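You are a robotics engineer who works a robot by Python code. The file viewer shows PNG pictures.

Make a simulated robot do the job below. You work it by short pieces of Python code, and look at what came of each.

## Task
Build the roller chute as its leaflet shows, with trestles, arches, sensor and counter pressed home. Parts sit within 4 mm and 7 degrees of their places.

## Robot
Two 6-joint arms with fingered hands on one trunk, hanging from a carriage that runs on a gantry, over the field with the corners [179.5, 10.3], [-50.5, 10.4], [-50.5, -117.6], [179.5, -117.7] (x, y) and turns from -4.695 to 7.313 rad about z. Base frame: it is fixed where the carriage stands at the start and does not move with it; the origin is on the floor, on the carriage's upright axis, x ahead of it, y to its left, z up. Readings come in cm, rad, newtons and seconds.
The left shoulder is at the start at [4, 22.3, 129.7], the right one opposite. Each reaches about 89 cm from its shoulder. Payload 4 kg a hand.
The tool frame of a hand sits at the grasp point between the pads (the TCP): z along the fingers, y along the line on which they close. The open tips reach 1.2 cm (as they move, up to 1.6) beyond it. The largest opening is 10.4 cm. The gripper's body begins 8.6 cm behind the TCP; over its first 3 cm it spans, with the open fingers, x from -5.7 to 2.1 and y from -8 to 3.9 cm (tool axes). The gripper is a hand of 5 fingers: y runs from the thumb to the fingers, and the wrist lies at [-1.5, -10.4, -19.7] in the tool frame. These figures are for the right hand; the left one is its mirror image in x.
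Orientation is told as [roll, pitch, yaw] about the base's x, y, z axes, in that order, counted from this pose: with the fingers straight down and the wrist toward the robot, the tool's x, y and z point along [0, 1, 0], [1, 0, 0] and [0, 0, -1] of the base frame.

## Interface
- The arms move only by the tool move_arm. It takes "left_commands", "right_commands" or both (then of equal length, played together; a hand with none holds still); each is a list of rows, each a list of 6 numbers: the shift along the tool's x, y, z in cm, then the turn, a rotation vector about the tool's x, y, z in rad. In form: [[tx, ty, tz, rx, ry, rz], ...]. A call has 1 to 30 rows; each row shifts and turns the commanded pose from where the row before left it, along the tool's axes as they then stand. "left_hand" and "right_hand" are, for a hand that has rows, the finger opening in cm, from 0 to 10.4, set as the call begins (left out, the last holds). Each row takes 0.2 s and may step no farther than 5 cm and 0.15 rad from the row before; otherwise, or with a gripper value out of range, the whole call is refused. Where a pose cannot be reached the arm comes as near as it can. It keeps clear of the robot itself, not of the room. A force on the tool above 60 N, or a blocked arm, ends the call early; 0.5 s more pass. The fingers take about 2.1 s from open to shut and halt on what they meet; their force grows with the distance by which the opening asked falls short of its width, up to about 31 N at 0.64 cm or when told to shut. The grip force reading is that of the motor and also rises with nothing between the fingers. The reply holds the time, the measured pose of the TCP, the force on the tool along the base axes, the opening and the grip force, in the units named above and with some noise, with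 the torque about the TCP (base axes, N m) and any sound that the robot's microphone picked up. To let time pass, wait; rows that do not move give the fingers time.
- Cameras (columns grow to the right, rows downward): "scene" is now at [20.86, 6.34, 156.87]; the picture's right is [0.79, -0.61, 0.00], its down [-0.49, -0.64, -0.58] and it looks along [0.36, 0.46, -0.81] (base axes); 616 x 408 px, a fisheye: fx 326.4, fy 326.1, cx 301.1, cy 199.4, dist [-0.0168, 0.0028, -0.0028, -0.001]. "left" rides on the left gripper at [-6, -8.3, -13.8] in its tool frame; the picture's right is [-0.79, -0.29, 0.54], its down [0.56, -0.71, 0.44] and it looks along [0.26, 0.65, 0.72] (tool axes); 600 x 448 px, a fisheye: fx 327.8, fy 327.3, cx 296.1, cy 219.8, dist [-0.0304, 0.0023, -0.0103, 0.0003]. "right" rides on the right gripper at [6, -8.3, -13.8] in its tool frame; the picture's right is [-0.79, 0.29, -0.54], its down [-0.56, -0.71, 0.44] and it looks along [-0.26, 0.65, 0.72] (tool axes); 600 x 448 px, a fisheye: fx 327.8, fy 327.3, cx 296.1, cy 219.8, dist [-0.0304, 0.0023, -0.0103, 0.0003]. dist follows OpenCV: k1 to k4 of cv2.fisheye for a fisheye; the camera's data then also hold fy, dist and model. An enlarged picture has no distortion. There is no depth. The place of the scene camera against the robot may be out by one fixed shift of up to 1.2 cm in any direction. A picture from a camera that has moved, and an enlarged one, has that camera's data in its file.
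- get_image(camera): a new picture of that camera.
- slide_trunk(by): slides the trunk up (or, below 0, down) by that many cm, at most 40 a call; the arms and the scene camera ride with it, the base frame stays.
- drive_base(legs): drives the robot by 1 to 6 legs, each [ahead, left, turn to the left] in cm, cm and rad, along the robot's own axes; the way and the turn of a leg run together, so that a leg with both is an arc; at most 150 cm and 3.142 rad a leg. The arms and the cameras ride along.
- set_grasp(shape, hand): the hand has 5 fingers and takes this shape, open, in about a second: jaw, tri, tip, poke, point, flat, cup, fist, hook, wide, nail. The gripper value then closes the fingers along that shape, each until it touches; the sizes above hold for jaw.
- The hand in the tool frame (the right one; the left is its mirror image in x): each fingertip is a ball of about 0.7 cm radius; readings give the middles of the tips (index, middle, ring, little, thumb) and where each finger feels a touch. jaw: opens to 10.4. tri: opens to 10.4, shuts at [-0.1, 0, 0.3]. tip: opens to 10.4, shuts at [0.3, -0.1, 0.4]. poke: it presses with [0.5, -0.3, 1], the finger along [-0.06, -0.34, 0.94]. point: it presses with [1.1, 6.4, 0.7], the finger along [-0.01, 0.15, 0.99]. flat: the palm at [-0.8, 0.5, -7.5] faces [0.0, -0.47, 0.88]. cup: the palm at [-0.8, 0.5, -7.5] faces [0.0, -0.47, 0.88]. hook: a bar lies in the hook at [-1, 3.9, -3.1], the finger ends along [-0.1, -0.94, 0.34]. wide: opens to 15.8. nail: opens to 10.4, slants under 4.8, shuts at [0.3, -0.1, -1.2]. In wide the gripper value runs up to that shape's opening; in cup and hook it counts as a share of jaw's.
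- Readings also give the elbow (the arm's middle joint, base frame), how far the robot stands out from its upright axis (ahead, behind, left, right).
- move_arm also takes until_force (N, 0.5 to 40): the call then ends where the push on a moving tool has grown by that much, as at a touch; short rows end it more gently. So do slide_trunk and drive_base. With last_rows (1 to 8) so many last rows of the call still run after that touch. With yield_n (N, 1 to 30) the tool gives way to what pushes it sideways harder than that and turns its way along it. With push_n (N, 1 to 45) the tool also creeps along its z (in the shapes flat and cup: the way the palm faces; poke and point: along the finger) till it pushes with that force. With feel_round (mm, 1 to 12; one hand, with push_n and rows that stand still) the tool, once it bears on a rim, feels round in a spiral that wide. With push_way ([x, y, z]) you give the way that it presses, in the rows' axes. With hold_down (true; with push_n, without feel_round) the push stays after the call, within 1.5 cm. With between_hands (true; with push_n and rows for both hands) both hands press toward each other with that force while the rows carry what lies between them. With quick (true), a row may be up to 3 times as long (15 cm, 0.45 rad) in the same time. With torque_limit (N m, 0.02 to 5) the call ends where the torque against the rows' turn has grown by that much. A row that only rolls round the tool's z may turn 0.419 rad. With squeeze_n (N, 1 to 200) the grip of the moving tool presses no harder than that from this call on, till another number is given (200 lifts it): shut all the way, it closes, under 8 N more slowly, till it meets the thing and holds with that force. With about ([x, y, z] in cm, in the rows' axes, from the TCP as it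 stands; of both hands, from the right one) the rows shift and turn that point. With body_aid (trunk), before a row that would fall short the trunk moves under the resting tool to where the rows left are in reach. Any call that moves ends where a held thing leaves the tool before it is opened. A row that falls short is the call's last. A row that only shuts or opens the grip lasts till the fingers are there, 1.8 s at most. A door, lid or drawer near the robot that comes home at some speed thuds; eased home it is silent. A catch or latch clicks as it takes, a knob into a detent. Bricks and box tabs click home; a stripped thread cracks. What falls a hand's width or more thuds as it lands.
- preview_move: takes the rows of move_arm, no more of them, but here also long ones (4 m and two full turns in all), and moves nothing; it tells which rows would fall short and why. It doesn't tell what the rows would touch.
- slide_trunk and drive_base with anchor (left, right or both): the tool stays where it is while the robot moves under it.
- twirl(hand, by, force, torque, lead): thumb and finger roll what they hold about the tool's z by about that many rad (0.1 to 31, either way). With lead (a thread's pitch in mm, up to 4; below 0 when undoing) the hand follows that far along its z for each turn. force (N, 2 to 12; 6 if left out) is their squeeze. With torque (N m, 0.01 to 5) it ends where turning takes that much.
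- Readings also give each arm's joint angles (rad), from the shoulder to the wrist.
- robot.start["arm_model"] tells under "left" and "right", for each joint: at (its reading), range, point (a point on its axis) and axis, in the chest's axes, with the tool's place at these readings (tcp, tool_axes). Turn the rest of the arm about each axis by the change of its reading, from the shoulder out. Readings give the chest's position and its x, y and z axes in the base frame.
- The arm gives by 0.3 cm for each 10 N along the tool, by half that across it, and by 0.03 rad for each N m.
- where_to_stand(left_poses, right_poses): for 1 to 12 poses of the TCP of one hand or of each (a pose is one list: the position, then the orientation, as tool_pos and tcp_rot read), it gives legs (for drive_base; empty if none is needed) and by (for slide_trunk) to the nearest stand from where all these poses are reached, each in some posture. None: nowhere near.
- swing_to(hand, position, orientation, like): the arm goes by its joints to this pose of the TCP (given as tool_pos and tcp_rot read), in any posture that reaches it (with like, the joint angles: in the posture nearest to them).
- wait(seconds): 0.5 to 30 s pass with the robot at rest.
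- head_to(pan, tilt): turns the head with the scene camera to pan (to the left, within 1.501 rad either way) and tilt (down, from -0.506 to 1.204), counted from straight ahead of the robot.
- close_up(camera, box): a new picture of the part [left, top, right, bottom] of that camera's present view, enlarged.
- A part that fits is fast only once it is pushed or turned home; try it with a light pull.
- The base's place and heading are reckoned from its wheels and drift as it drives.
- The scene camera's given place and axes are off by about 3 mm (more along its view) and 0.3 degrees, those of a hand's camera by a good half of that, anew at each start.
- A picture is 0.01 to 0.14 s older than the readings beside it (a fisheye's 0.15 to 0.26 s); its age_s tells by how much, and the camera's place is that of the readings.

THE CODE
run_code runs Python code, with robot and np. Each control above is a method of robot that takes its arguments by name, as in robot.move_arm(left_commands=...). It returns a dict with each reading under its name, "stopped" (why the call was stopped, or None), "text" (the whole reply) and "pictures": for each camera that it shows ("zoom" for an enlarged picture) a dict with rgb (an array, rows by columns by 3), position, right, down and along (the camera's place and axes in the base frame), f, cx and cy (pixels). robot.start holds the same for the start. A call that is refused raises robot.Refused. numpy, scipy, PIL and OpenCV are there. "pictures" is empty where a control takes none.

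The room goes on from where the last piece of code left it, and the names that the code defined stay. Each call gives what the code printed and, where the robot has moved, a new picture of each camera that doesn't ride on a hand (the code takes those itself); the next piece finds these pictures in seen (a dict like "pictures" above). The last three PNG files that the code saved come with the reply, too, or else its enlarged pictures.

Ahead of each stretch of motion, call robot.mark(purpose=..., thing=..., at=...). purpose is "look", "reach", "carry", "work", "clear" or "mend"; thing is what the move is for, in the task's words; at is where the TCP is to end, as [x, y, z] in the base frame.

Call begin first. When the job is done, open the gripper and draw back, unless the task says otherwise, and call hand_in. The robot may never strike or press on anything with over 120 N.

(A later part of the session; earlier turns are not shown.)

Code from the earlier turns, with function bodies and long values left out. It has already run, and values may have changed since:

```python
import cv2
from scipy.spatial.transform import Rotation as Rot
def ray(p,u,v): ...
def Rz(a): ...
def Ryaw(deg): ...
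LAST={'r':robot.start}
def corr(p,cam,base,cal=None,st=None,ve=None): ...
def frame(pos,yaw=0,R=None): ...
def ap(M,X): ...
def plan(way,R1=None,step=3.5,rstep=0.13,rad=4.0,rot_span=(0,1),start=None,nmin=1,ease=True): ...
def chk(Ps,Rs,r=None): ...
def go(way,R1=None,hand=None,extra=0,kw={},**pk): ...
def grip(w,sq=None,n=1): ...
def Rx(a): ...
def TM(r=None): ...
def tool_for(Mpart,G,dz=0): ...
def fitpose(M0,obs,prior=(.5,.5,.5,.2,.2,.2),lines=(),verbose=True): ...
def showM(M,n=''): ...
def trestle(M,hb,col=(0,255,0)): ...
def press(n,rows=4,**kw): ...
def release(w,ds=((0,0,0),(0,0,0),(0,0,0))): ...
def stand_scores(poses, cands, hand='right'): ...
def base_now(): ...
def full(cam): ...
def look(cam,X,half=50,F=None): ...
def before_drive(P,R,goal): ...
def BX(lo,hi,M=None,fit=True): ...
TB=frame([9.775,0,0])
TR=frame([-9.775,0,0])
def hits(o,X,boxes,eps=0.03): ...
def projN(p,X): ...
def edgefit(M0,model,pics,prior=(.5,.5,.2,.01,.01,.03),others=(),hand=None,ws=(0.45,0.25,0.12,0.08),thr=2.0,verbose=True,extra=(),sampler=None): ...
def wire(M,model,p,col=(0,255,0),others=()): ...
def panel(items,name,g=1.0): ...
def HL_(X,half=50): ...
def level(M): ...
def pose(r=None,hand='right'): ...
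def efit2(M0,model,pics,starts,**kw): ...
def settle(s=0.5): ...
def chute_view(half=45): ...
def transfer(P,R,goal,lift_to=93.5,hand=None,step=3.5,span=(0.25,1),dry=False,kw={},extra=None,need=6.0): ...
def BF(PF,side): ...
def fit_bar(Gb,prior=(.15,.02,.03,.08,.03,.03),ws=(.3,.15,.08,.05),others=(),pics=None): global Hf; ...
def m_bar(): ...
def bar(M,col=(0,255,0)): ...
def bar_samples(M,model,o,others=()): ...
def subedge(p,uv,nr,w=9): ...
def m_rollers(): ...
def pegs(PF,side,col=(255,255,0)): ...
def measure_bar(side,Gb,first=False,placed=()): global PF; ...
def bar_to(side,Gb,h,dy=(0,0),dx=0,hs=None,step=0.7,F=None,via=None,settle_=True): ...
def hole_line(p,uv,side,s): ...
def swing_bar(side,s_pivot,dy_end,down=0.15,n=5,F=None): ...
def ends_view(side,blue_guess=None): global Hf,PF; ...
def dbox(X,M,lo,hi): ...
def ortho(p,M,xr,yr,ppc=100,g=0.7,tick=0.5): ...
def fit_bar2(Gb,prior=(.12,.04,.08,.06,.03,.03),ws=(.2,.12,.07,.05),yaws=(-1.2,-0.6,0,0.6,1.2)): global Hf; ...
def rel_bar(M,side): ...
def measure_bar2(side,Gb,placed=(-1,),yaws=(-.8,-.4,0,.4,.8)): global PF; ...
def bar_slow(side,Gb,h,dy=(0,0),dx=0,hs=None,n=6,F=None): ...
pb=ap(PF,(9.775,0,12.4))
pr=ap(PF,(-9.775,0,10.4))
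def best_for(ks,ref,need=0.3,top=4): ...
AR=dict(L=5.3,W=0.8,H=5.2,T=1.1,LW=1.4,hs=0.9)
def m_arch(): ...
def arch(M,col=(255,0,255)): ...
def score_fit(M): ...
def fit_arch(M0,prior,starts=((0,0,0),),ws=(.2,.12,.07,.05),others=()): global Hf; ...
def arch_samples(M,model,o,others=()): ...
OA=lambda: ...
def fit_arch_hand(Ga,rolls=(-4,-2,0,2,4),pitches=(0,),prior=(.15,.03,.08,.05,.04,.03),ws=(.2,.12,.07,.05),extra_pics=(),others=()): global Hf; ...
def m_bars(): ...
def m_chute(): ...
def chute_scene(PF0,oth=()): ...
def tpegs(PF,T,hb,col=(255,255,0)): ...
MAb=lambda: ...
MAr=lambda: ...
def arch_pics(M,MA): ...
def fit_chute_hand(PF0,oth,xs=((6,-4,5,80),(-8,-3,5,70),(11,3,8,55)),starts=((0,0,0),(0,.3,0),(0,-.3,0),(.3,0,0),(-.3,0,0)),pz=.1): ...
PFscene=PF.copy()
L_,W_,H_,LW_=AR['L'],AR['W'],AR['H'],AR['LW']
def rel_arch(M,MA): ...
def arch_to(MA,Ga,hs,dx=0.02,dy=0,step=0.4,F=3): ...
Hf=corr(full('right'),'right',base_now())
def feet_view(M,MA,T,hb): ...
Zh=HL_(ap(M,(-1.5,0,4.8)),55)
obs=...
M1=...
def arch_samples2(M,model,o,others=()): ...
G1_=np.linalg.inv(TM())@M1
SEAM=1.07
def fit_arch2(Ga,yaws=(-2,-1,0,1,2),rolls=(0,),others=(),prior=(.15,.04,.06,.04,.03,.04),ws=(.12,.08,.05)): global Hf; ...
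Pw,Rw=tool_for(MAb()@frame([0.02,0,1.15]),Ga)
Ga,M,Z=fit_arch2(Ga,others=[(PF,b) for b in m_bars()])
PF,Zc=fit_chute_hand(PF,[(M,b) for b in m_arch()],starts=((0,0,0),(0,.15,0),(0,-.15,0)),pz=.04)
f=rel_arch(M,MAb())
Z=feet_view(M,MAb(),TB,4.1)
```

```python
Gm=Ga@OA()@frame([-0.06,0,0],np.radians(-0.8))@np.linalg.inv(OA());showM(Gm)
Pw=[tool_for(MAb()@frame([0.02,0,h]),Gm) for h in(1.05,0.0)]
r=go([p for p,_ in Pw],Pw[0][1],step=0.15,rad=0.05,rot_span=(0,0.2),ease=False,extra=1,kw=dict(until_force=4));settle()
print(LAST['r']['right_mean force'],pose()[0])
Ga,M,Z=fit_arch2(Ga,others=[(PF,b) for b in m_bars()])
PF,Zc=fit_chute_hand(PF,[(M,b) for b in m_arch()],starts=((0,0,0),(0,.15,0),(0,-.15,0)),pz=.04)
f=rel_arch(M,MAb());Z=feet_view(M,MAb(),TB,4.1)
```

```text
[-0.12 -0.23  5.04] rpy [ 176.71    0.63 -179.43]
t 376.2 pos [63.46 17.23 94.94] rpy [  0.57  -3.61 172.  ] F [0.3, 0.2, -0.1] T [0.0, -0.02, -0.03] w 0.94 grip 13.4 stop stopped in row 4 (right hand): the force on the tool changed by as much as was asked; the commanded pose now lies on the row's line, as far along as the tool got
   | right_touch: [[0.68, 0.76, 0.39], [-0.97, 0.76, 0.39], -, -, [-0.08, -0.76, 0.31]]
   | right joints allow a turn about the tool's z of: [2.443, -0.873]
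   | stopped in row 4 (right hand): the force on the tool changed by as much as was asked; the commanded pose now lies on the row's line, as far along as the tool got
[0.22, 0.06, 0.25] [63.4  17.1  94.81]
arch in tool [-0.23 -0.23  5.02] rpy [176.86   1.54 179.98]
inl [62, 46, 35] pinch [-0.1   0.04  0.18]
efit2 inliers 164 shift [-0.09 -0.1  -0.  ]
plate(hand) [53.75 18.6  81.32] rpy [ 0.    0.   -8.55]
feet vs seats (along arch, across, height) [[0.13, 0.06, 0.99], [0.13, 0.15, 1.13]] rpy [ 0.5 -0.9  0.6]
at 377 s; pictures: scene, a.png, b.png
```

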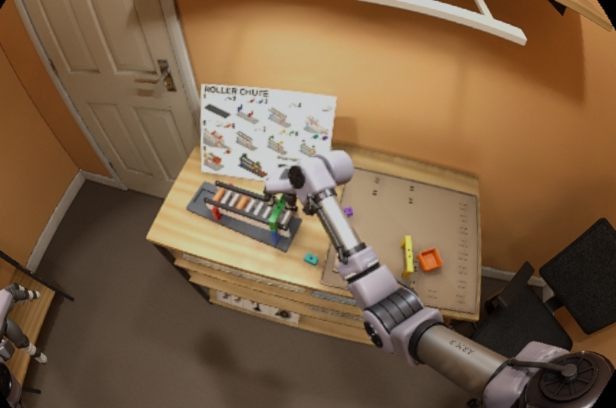

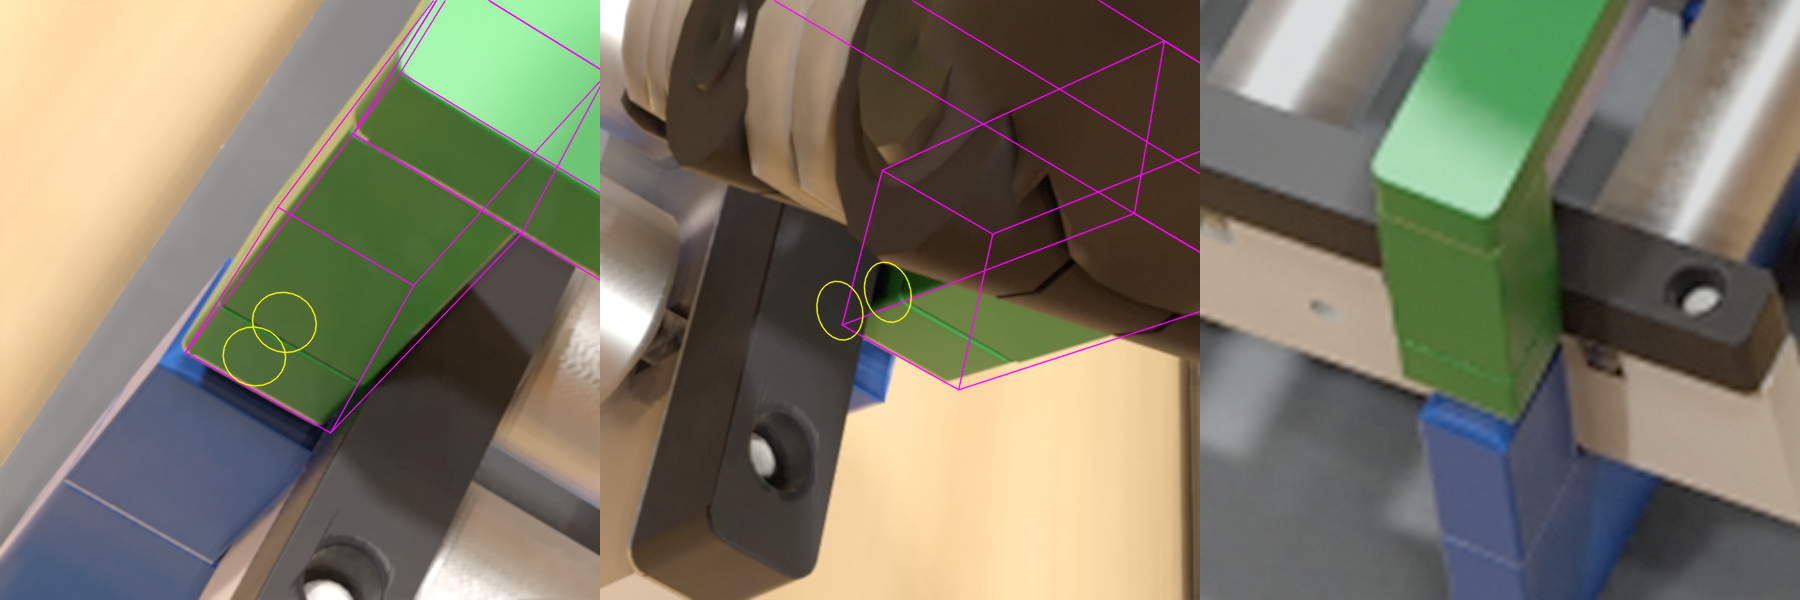

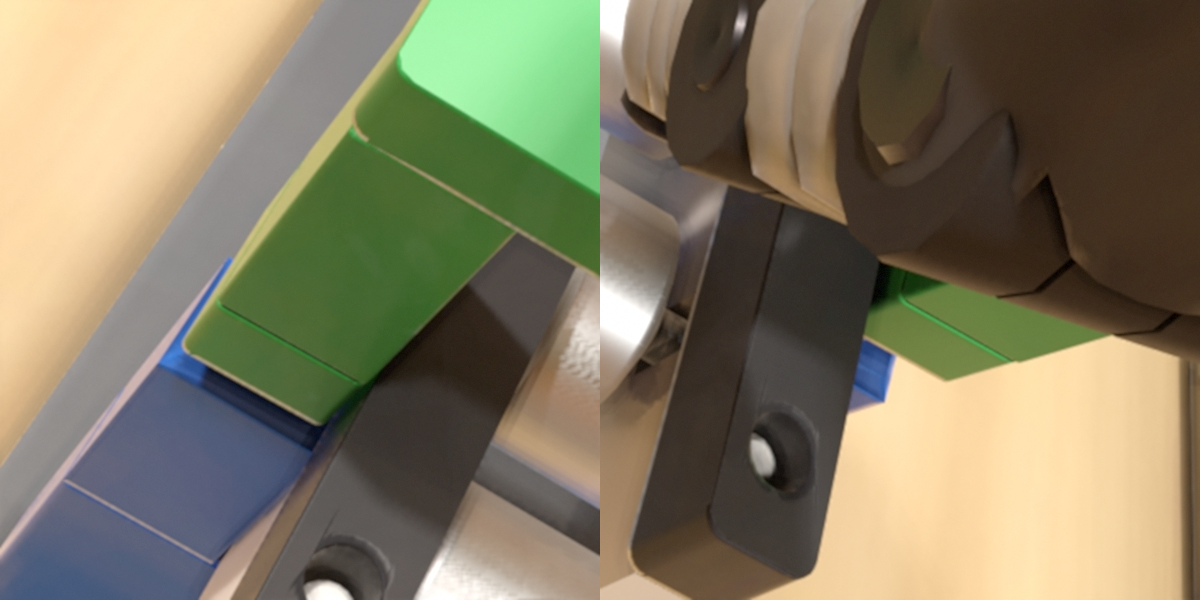

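```python
robot.mark(purpose='work',thing='green arch',at=[63.5,17.05,93.8])
P,R=pose();d=MAb()[:3,:3]@np.array([-0.07,-0.1,0.03])
r=go([P+d],R,nmin=2,ease=False)
z0=pose()[0][2]
r=press(16,rows=4,feel_round=2);settle();print(z0,pose()[0],LAST['r']['right_mean force'])
Ga,M,Z=fit_arch2(Ga,rolls=(-2,0,2),yaws=(-1.5,0,1.5),others=[(PF,b) for b in m_bars()])
PF,Zc=fit_chute_hand(PF,[(M,b) for b in m_arch()],starts=((0,0,0),(0,.15,0),(0,-.15,0)),pz=.04)
f=rel_arch(M,MAb());Z=feet_view(M,MAb(),TB,4.1)
```

```text
t 377.4 pos [63.77 17.05 94.76] rpy [  0.57  -3.67 172.12] F [-0.4, 1.4, -0.1] T [0.01, 0.03, 0.01] w 0.94 grip 14.4 stop None
   | right_touch: [[0.66, 0.78, 0.39], [-0.98, 0.78, 0.45], -, -, [0.08, -0.76, 0.24]]
   | right joints allow a turn about the tool's z of: [1.222, -0.873]
t 379.5 pos [63.48 17.11 93.9 ] rpy [  0.4   -3.67 172.12] F [0.7, -0.2, 2.7] T [0.0, -0.04, 0.05] w 0.99 grip 14.0 stop stopped in row 4 (right hand): it sank and bears again, or is held from two sides; the commanded pose is now the measured one
   | right_mean force: [0.08, -0.3, 4.29]
   | right_touch: [[0.7, 0.72, 0.34], [-1.06, 0.83, 0.41], -, -, [0.03, -0.81, 0.34]]
   | right joints allow a turn about the tool's z of: [2.443, -0.873]
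   | the right tool went since the first touch: [-0.12, 0.05, -0.01]
   | heard: snap
   | stopped in row 4 (right hand): it sank and bears again, or is held from two sides; the commanded pose is now the measured one
94.81592466593546 [63.34 17.14 93.86] [0.33, 0.13, 2.55]
arch in tool [-0.16 -0.33  4.98] rpy [ 175.63    0.82 -178.82]
inl [61, 45, 28] pinch [-0.1   0.04  0.15]
efit2 inliers 157 shift [-0.01  0.01 -0.03]
plate(hand) [53.74 18.6  81.29] rpy [ 0.    0.   -8.64]
feet vs seats (along arch, across, height) [[0.12, 0.07, 0.15], [0.12, -0.01, 0.19]] rpy [-0.9 -0.3 -0.5]
at 380 s; pictures: scene, a.png, b.png
```

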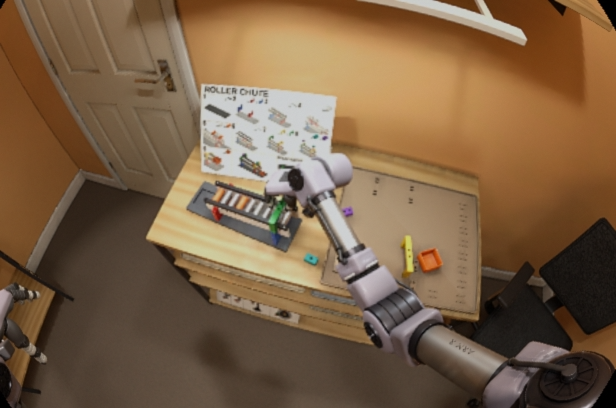

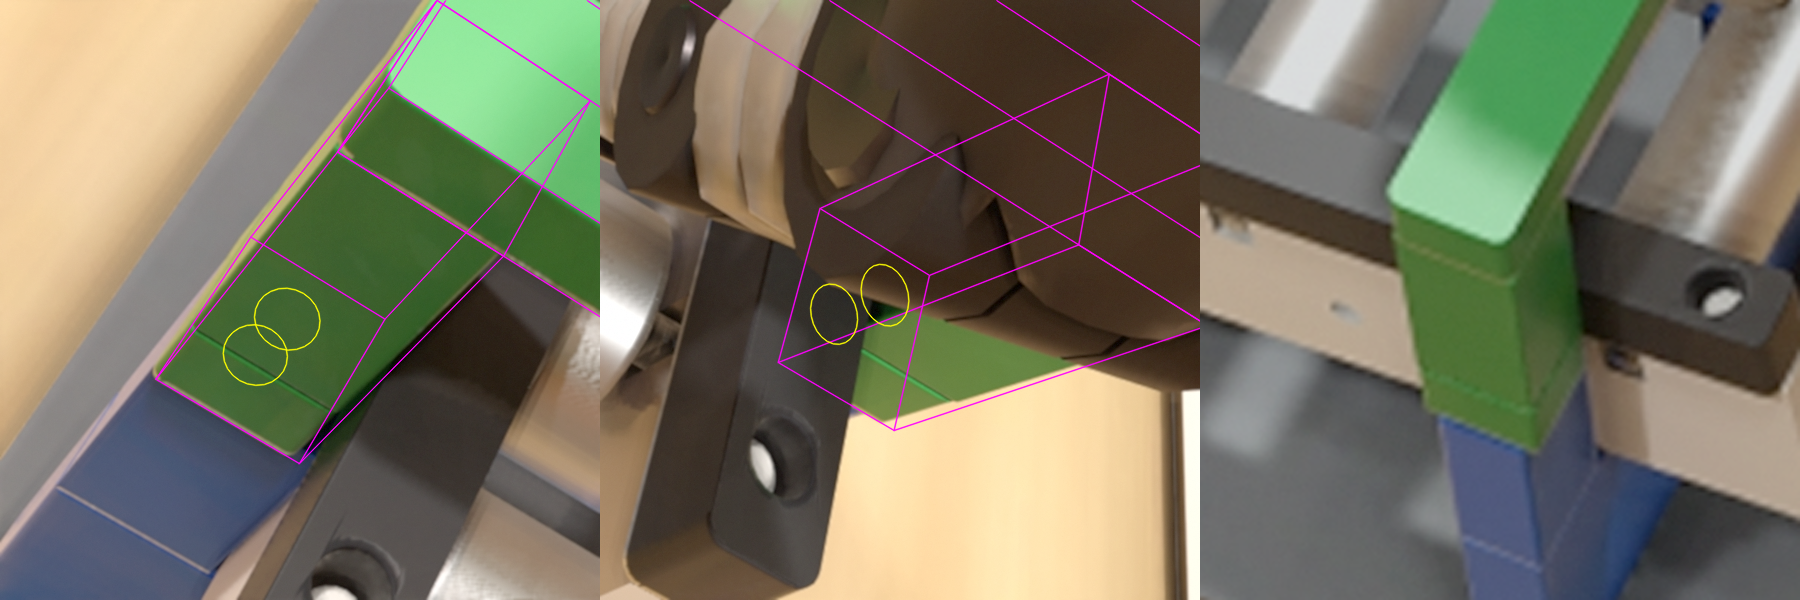

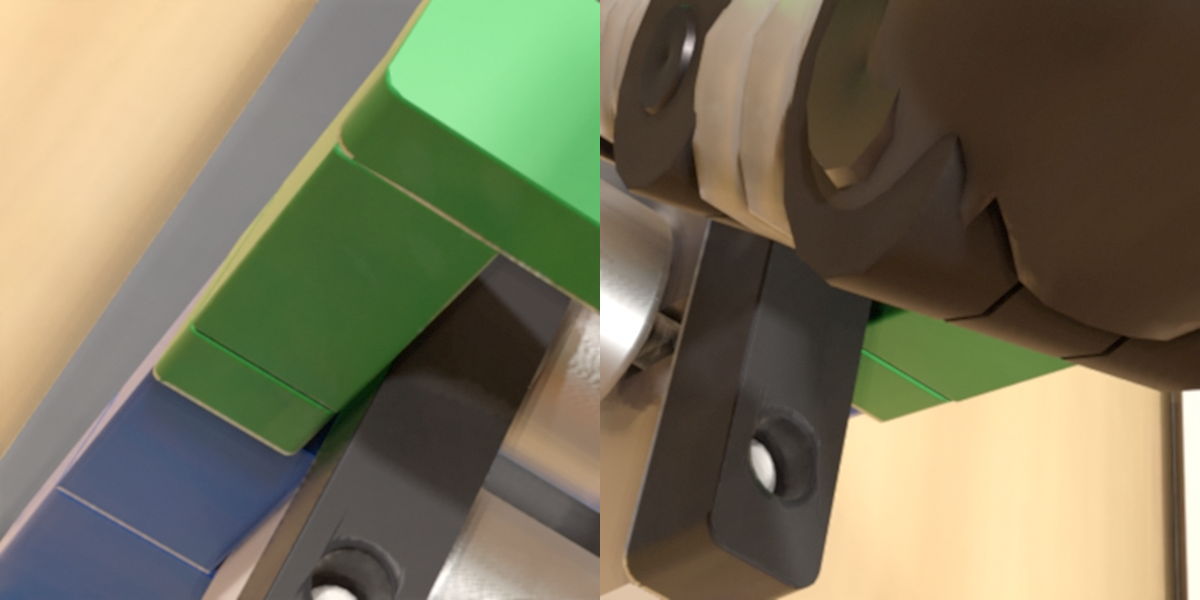

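```python
MGseat=M.copy();GaG=Ga.copy()
Y1=corr(look('scene',[101,16.6,83],22),'scene',base_now())
MY=edgefit(frame([100.1,16.62,85.56-AR['H']],np.radians(101.0)),m_arch(),[Y1],prior=(.3,.3,.02,.002,.002,.05),ws=(.3,.15,.08));showM(MY)
yawY=np.degrees(np.arctan2(MY[1,0],MY[0,0]));Rg=Ryaw(yawY+90)
P,R=pose();T_=np.r_[MY[:2,3]+[0.05,0.15],87.6]
way=[P+[0,0,3.2],[72,16.8,97.3],T_+[-1.5,0,3.0],T_]
rows,Ps,Rs=plan(way,Rg,step=3.3,rot_span=(0.15,0.9),rad=2.5);print(len(rows),chk(Ps,Rs))
robot.mark(purpose='clear',thing='green arch',at=(P+[0,0,3.2]).tolist())
r=release(2.9)
robot.mark(purpose='reach',thing='yellow arch',at=[T_[0],T_[1],85.45])
r=go(way,Rg,step=3.3,rot_span=(0.15,0.9),rad=2.5);settle()
MY,Za=fit_arch(MY@frame([0,0,0.05]),(.3,.3,.06,.002,.002,.03),starts=((0,0,0),(.25,0,0),(-.25,0,0),(0,.25,0),(0,-.25,0)));showM(MY);print(pose()[0])
panel([(p,arch(MY)) for p in Za[:2]]+[chute_view(55)],'a.png',g=0.8)
```

```text
edgefit n 139 med 0.009 inl 0.94 shift [-0. -0. -0.] deg [ 0.04  0.06 -1.23]
 [100.11  16.62  80.16] rpy [ 0.04  0.06 99.77]
15 {'margin': np.float64(0.4), 'err': np.float64(0.01), 'dq': np.float64(0.12), 'q': array([-0.16,  0.86,  0.  ,  1.6 ,  1.44, -1.1 , -1.15])}
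t 381.9 pos [63.57 17.02 93.88] rpy [  0.46  -3.67 172.12] F [0.0, 0.0, -0.1] T [0.05, -0.03, 0.03] w 2.77 grip 0.1 stop None
   | right_mean force: [0.01, 0.04, 1.09]
   | right joints allow a turn about the tool's z of: [2.443, -0.873]
t 385.3 pos [100.39  16.69  87.65] rpy [   0.06   -0.11 -170.51] F [0.4, 0.2, -0.1] T [-0.01, -0.02, 0.01] w 2.76 grip 0.1 stop None
   | right joints allow a turn about the tool's z of: [3.316, -1.047]
efit2 inliers 84 shift [0.23 0.17 0.04]
 [99.9  16.82 80.24] rpy [ 0.01  0.08 98.98]
[100.37  16.76  87.56]
at 386 s; pictures: scene, a.png
```

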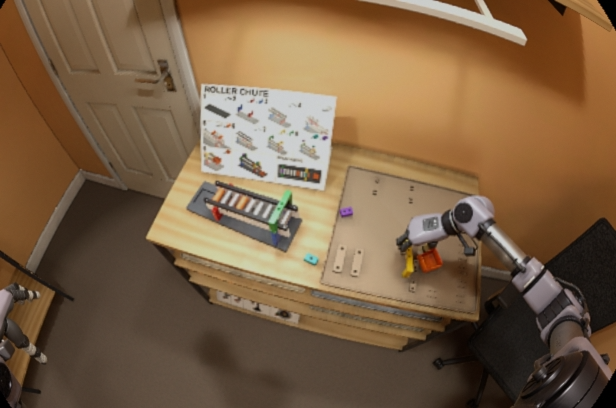

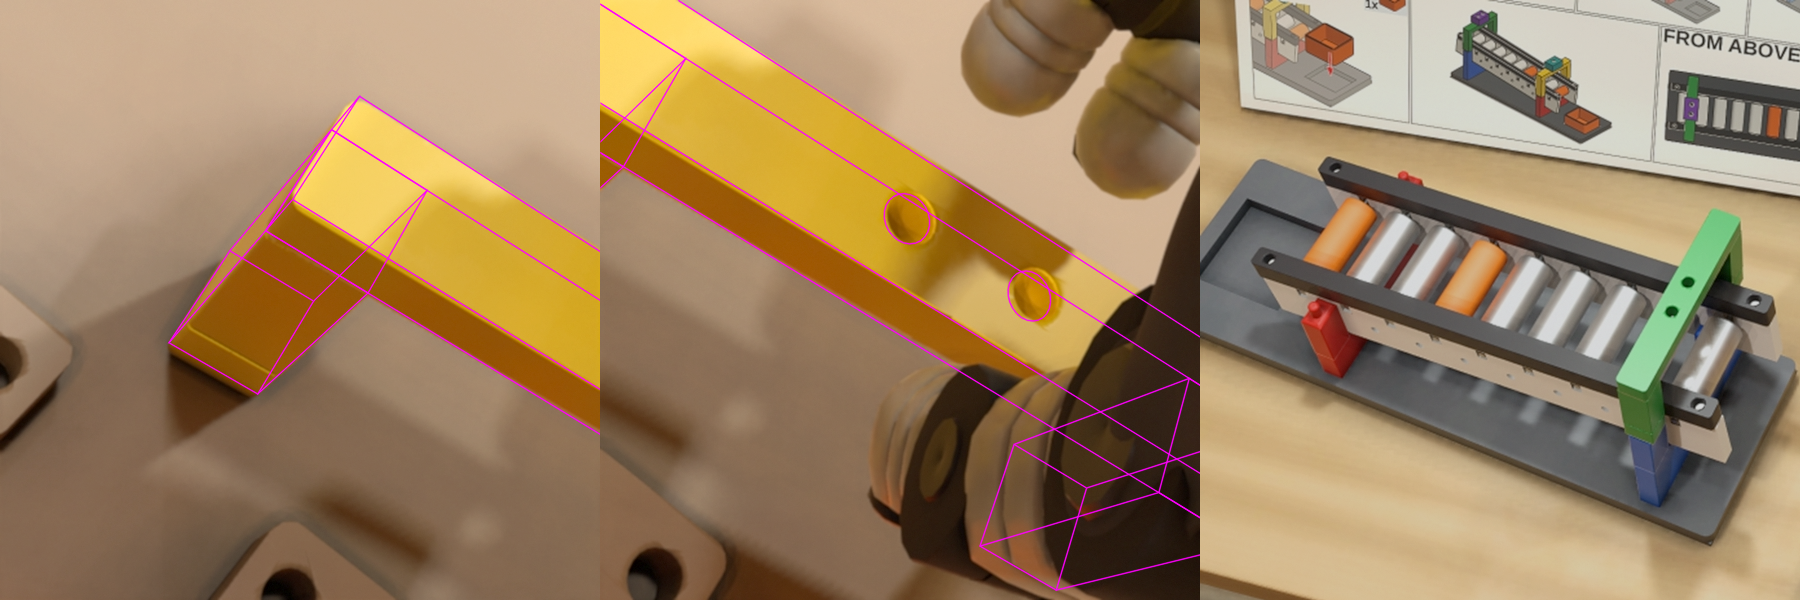

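```python
Rg=Ryaw(189.2)
r=go([[99.98,16.8,87.0],[99.95,16.8,85.45]],Rg,step=0.7,rad=0.3,rot_span=(0,0.4),ease=False,extra=1,kw=dict(until_force=4))
r=grip(0,sq=14);settle()
Ga=np.linalg.inv(TM())@MY;showM(Ga,'expected in tool')
SY=[88,-38,2.68]
for st in ([88,-38,2.68],[84,-38,2.62],[88,-36,2.7],[80,-38,2.55]):
    sc,Q=stand_scores([([73,19,101.3],Ryaw(171)),([60,18,101.3],Ryaw(171)),(pr+[0,0,6],Ryaw(171)),(pr,Ryaw(171)),([80,27.5,82],Ryaw(120)),([80,27.5,88],Ryaw(120)),(pb+[0,0,5],Ryaw(171)),(pb+[0,0,2],Ryaw(171)),([73.8,10.2,82],Ryaw(80)),([73.8,10.2,88],Ryaw(80)),([62,8,99],Ryaw(130))],np.array([st+[139.7]]));print(st,sc)
    print(before_drive([73,18,101.3],Ryaw(171),st)[0])
```

```text
t 387.2 pos [99.98 16.69 85.54] rpy [   0.06   -0.11 -170.51] F [0.4, 0.1, 0.4] T [0.01, 0.02, -0.03] w 2.76 grip 0.1 stop None
   | right joints allow a turn about the tool's z of: [3.491, -1.222]
t 388.7 pos [100.    16.68  85.53] rpy [   0.06    0.   -170.51] F [0.3, 0.1, 0.3] T [-0.02, -0.03, 0.01] w 1.0 grip 13.7 stop None
   | right_mean force: [0.03, -0.08, 0.22]
   | right_touch: [[0.67, 0.71, 0.47], [-1.07, 0.71, 0.34], -, -, [-0.15, -0.91, 0.21]]
   | right joints allow a turn about the tool's z of: [3.491, -1.222]
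tips [[0.74, 1.15, 0.32], [-1.02, 1.23, 0.37], [-2.64, -0.7, -6.0], [-4.21, -0.92, -6.48], [0.01, -1.31, 0.3]]
expected in tool [-0.1  -0.31  5.15] rpy [ 179.92    0.07 -179.46]
[88, -38, 2.68] [[-1.75  0.57  0.59  0.55  0.45  0.56  0.51  0.58  0.4   0.4   0.33]]
[ 97.74  15.33 101.3 ]
[84, -38, 2.62] [[-1.76  0.52  0.57  0.55  0.42  0.52  0.47  0.54  0.4   0.4   0.32]]
[ 98.1   14.39 101.3 ]
[88, -36, 2.7] [[-1.85  0.5   0.58  0.57  0.46  0.55  0.44  0.51  0.36  0.35  0.27]]
[ 98.17  13.36 101.3 ]
[80, -38, 2.55] [[-1.83  0.49  0.54  0.53  0.4   0.49  0.44  0.51  0.41  0.41  0.29]]
[ 98.02  13.76 101.3 ]
at 389 s; pictures: scene
```

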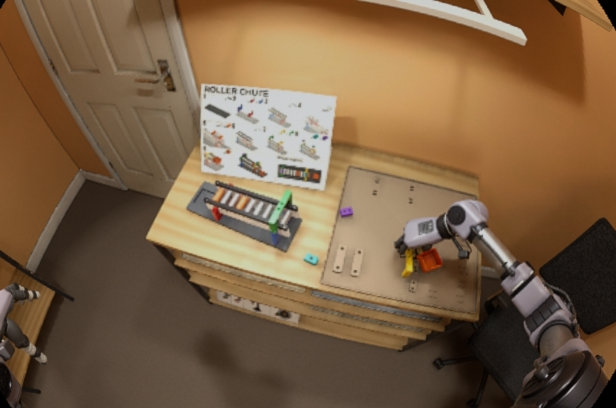

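```python
robot.mark(purpose='carry',thing='yellow arch',at=[44.2,20.0,91.8])
Ga=GaG.copy();Ga=frame([-0.1,-0.05,5.15],R=Rot.from_euler('xyz',[179,0.5,-179.4],degrees=True).as_matrix())
ex=ap(Ga,[(s*5.3,t*.8,z) for s in(1,-1) for t in(1,-1) for z in(0,5.4)])
transfer([62,17.5,101.3],Ryaw(171),SY,lift_to=92,step=3.0,span=(0.25,1),extra=ex,dry=True)
r=transfer([62,17.5,101.3],Ryaw(171),SY,lift_to=92,step=3.0,span=(0.25,1),extra=ex);settle()
print(pose())
Ga,M,Z=fit_arch2(Ga,yaws=(-1.5,0,1.5),rolls=(-4,-2,0,2,4),prior=(.15,.06,.08,.04,.03,.04),ws=(.2,.12,.08,.05))
def m_green(): return [BX(b['lo'],b['hi'],frame([9.775,0,7.4],np.pi/2)) for b in m_arch()]
Sr=[corr(look('scene',ap(PF,(x,0,5)),22),'scene',base_now()) for x in(-9,0)]
PFs=level(efit2(PFscene,m_chute()+m_green(),Sr,((0,0,0),(.4,0,0),(-.4,0,0),(0,.4,0),(0,-.4,0)),prior=(.5,.5,.03,.003,.003,.015),ws=(.4,.25,.12,.08)));showM(PFs)
panel([(p,arch(M)) for p in Z],'a.png',g=0.8)
panel([(p,wire(PFs,m_chute(),p)+tpegs(PFs,TR,2.05)) for p in Sr],'b.png',g=0.8)
```

```text
9 {'margin': np.float64(0.51), 'err': np.float64(0.01), 'dq': np.float64(0.22), 'q': array([ 0.03,  0.62,  0.  ,  2.01,  0.7 , -1.31, -0.04])} every row is in reach to [ 87.22  18.6  101.3 ] [  0.     0.   151.12] held back 0 clear 22.4
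9 {'margin': np.float64(0.51), 'err': np.float64(0.01), 'dq': np.float64(0.22), 'q': array([ 0.03,  0.62,  0.  ,  2.01,  0.7 , -1.31, -0.04])} every row is in reach to [ 87.22  18.6  101.3 ] [  0.     0.   151.12] held back 0 clear 22.4
t 391.5 pos [ 87.57  18.54 101.41] rpy [  0.    -0.11 150.8 ] F [0.6, 0.6, 0.5] T [-0.03, 0.02, 0.02] w 0.98 grip 14.2 stop None
   | right_touch: [[0.71, 0.71, 0.42], [-1.02, 0.7, 0.41], -, -, [-0.1, -0.92, 0.32]]
   | right joints allow a turn about the tool's z of: [2.094, -1.396]
t 393.1 pos [ 62.52  17.52 101.31] rpy [  0.06  -0.11 170.86] F [0.5, 0.9, -0.1] T [0.01, 0.03, -0.04] w 0.97 grip 13.9 stop None
   | right_touch: [[0.61, 0.7, 0.39], [-0.99, 0.72, 0.4], -, -, [0.01, -0.85, 0.31]]
base [88.46, -37.67, 2.683] [88.29, -38.06, 139.64]
(array([ 62.11,  17.44, 101.42]), array([[-0.16, -0.99, -0.  ],
       [-0.99,  0.16, -0.  ],
       [ 0.  ,  0.  , -1.  ]]))
arch in tool [-0.15 -0.23  5.05] rpy [ 177.66    1.49 -178.62]
inl [66, 53, 36] pinch [-0.03 -0.03  0.2 ]
efit2 inliers 443 shift [ 0.18 -0.21  0.05]
 [54.   18.37 81.56] rpy [ 0.    0.   -8.94]
at 394 s; pictures: scene, a.png, b.png
```

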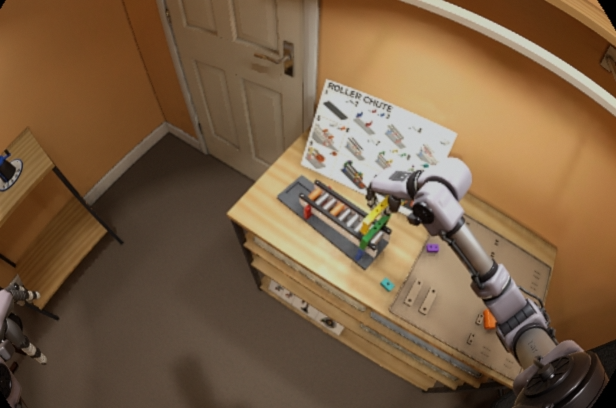

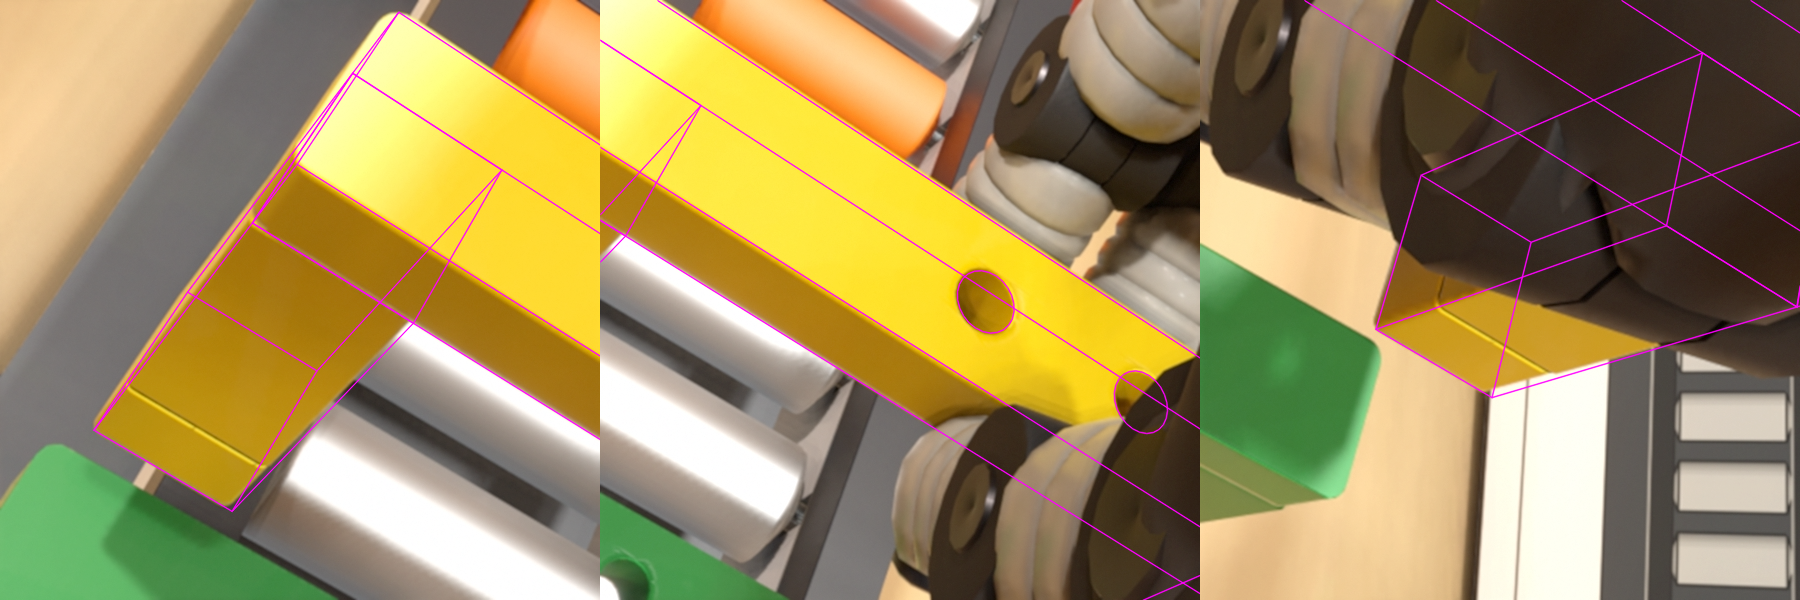

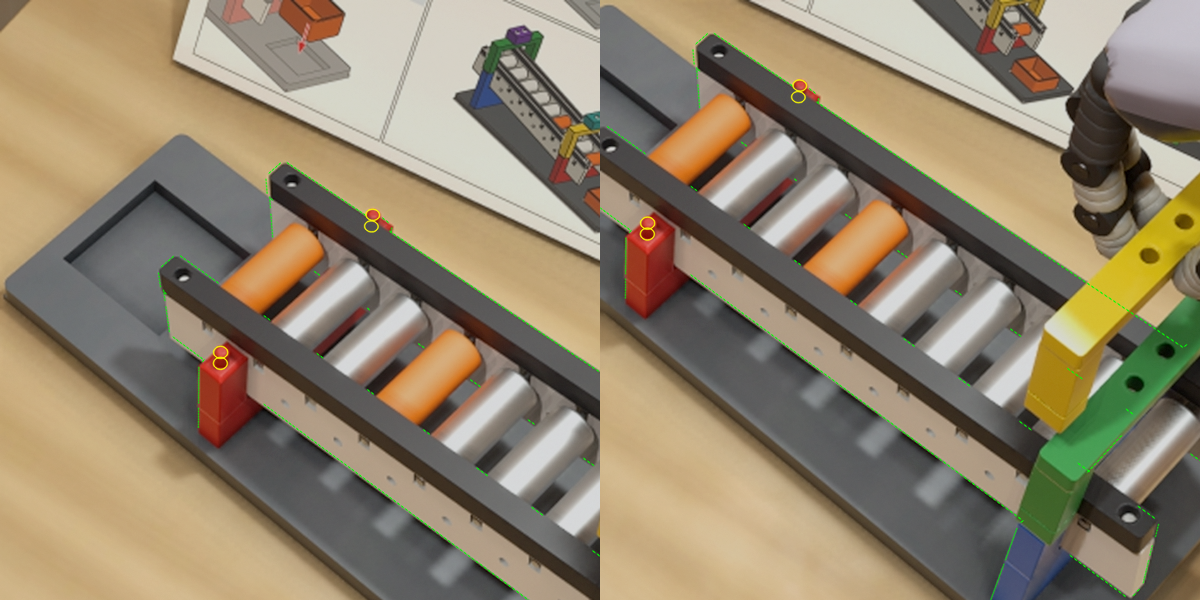

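```python
PF=frame([53.9,18.52,81.36],np.radians(-8.8))
def mid_state(Ga,target=-179.4):
    yw=np.degrees(Rot.from_matrix(Ga[:3,:3]).as_euler('xyz'))[2];d=(target-yw+180)%360-180
    return Ga@OA()@frame([0,0,0],np.radians(-d))@np.linalg.inv(OA())
Gm=mid_state(Ga);showM(Gm)
Pt,Rt=tool_for(MAr()@frame([0.12,0.03,2.9]),Gm);print(Pt)
way=[[54,18.6,100.5],Pt+[1,0,2.0],Pt]
r=go(way,Rt,step=2.6,rad=3);settle()
obars=lambda:[(PF,b) for b in m_bars()]
Ga,M,Z=fit_arch2(Ga,yaws=(-1.5,0,1.5),rolls=(-1.5,0,1.5))
XR=((-11,-4,4,70),(-5,-3.5,5,70),(-9,3,6,55),(-15,0,2,70))
PF,Zc=fit_chute_hand(PF,[(M,b) for b in m_arch()],xs=XR,pz=.06)
f=rel_arch(M,MAr());Z=feet_view(M,MAr(),TR,2.05)
```

```text
[-0.15 -0.23  5.05] rpy [ 177.64    1.46 -179.4 ]
[44.2  20.12 94.67]
t 396.2 pos [44.48 20.17 94.61] rpy [  1.2   -2.29 171.72] F [-0.3, 1.1, -0.4] T [0.0, 0.0, -0.03] w 0.97 grip 14.0 stop None
   | right_touch: [[0.69, 0.65, 0.37], [-1.08, 0.67, 0.39], -, -, [0.0, -0.89, 0.29]]
   | right joints allow a turn about the tool's z of: [1.92, -0.698]
arch in tool [-0.17 -0.25  5.01] rpy [ 177.77    1.61 -178.6 ]
inl [54, 40, 38] pinch [-0.04 -0.06  0.16]
efit2 inliers 152 shift [0.13 0.11 0.02]
plate(hand) [54.04 18.61 81.37] rpy [ 0.    0.   -8.71]
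feet vs seats (along arch, across, height) [[0.19, 0.1, 2.92], [0.19, -0.06, 2.97]] rpy [-0.1 -0.3 -1. ]
at 397 s; pictures: scene, a.png, b.png
```

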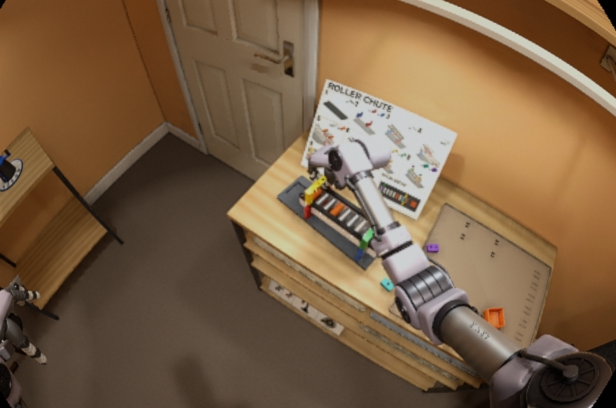

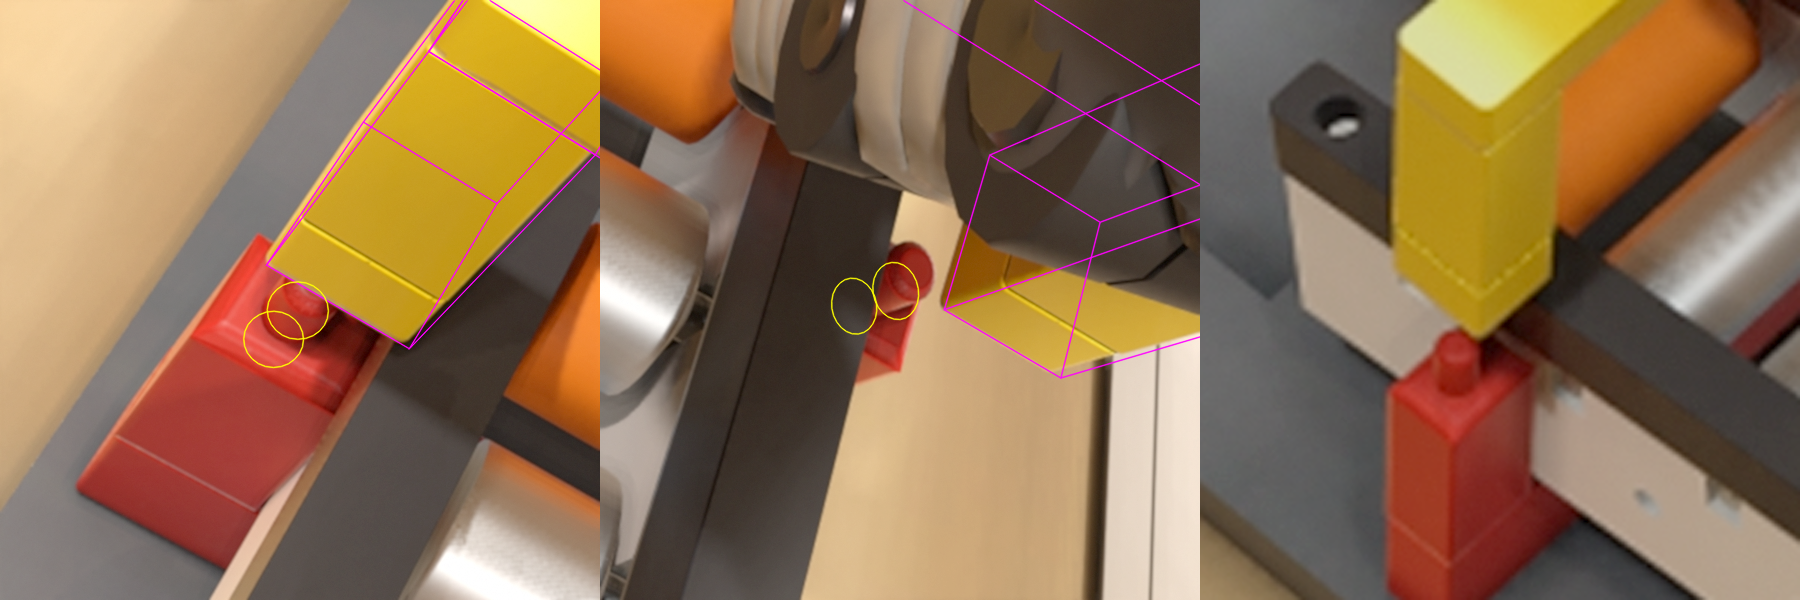

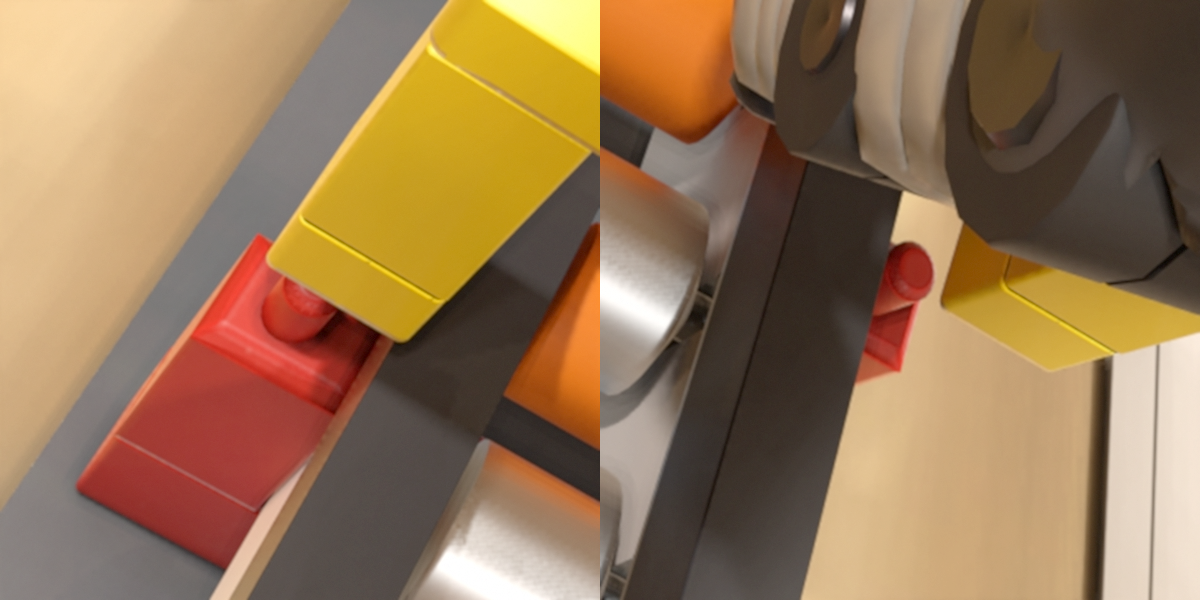

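```python
T0=PF@TR
obs=[(Z[0],(0.6,-5.25,5.35),(192,338)),(Z[0],(-0.6,-5.25,5.35),(260,234)),(Z[0],(0,-4.6,5.35),(295,311)),(Z[1],(0,4.6,6.3),(310,269)),(Z[1],(0.6,5.25,5.35),(302,372)),(Z[0],(0.6,-5.25,0),(75,488)),(Z[0],(0.6,-5.25,2.05),(115,435))]
T1=fitpose(T0,obs,prior=(.4,.4,.03,.002,.002,.02));showM(T1)
PF=level(T1@np.linalg.inv(TR));showM(PF)
f=rel_arch(M,MAr())
panel([(p,trestle(PF@TR,2.05)) for p in Z],'a.png',g=0.7)
```

```text
shift [-0.19 -0.01  0.11] rot deg [-0.05  0.01 -0.17] res [ 1.  -2.4  0.8 -0.6 -6.3  5.1  0.4  0.8 -4.6 -1.8  0.5  0.7  1.   0.6]
 [44.19 20.11 81.48] rpy [-0.05  0.01 -8.88]
 [53.85 18.6  81.48] rpy [ 0.    0.   -8.88]
feet vs seats (along arch, across, height) [[0.19, -0.1, 2.81], [0.19, -0.23, 2.86]] rpy [-0.1 -0.3 -0.8]
at 397 s; pictures: a.png
```

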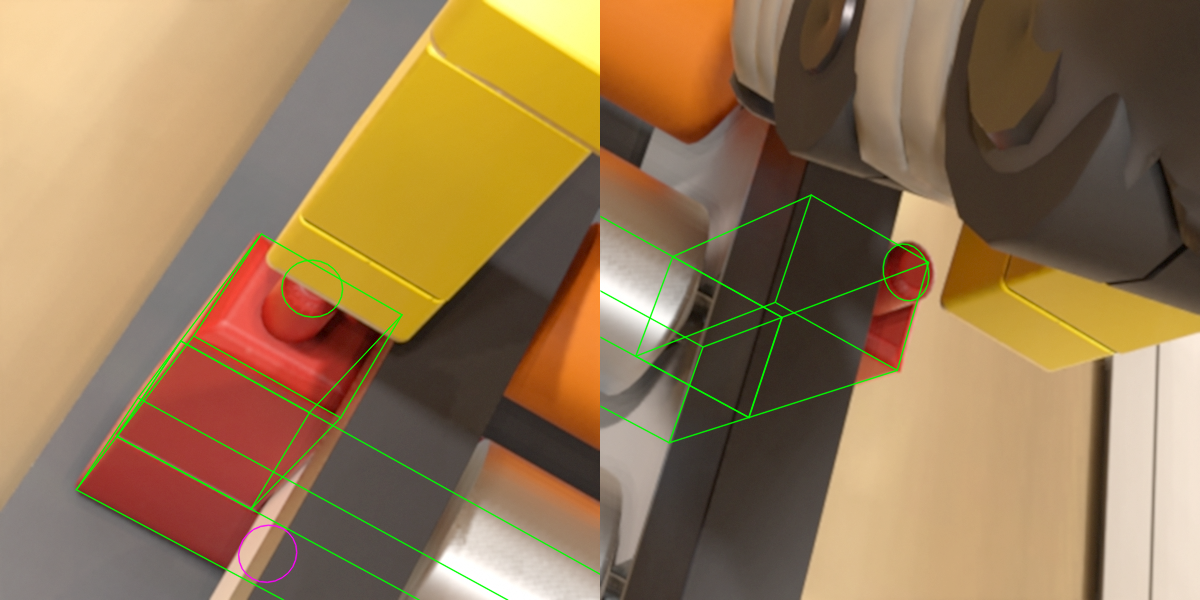

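```python
Gm=mid_state(Ga)
r=arch_to(MAr(),Gm,(2.3,1.05),dx=0.14,dy=0.06,step=0.35,F=4)
Ga,M,Z=fit_arch2(Ga,yaws=(-1.5,0,1.5),rolls=(-1,0,1),others=obars())
f=rel_arch(M,MAr());Z=feet_view(M,MAr(),TR,2.05)
panel([(p,trestle(PF@TR,2.05)+arch(M)) for p in Z],'b.png',g=0.7)
```

```text
t 398.7 pos [44.24 20.11 92.9 ] rpy [  1.55  -2.69 171.66] F [1.0, 0.0, -0.4] T [0.0, -0.01, -0.02] w 0.97 grip 13.8 stop None
   | right_touch: [[0.72, 0.77, 0.36], [-1.02, 0.69, 0.41], -, -, [-0.02, -0.91, 0.26]]
   | right joints allow a turn about the tool's z of: [1.92, -0.698]
arch in tool [-0.14 -0.26  4.99] rpy [ 177.88    1.36 -178.69]
inl [55, 38, 38] pinch [-0.02 -0.08  0.14]
feet vs seats (along arch, across, height) [[-0.02, 0.06, 1.1], [-0.02, -0.06, 1.06]] rpy [ 0.5  0.3 -0.8]
at 399 s; pictures: scene, a.png, b.png
```

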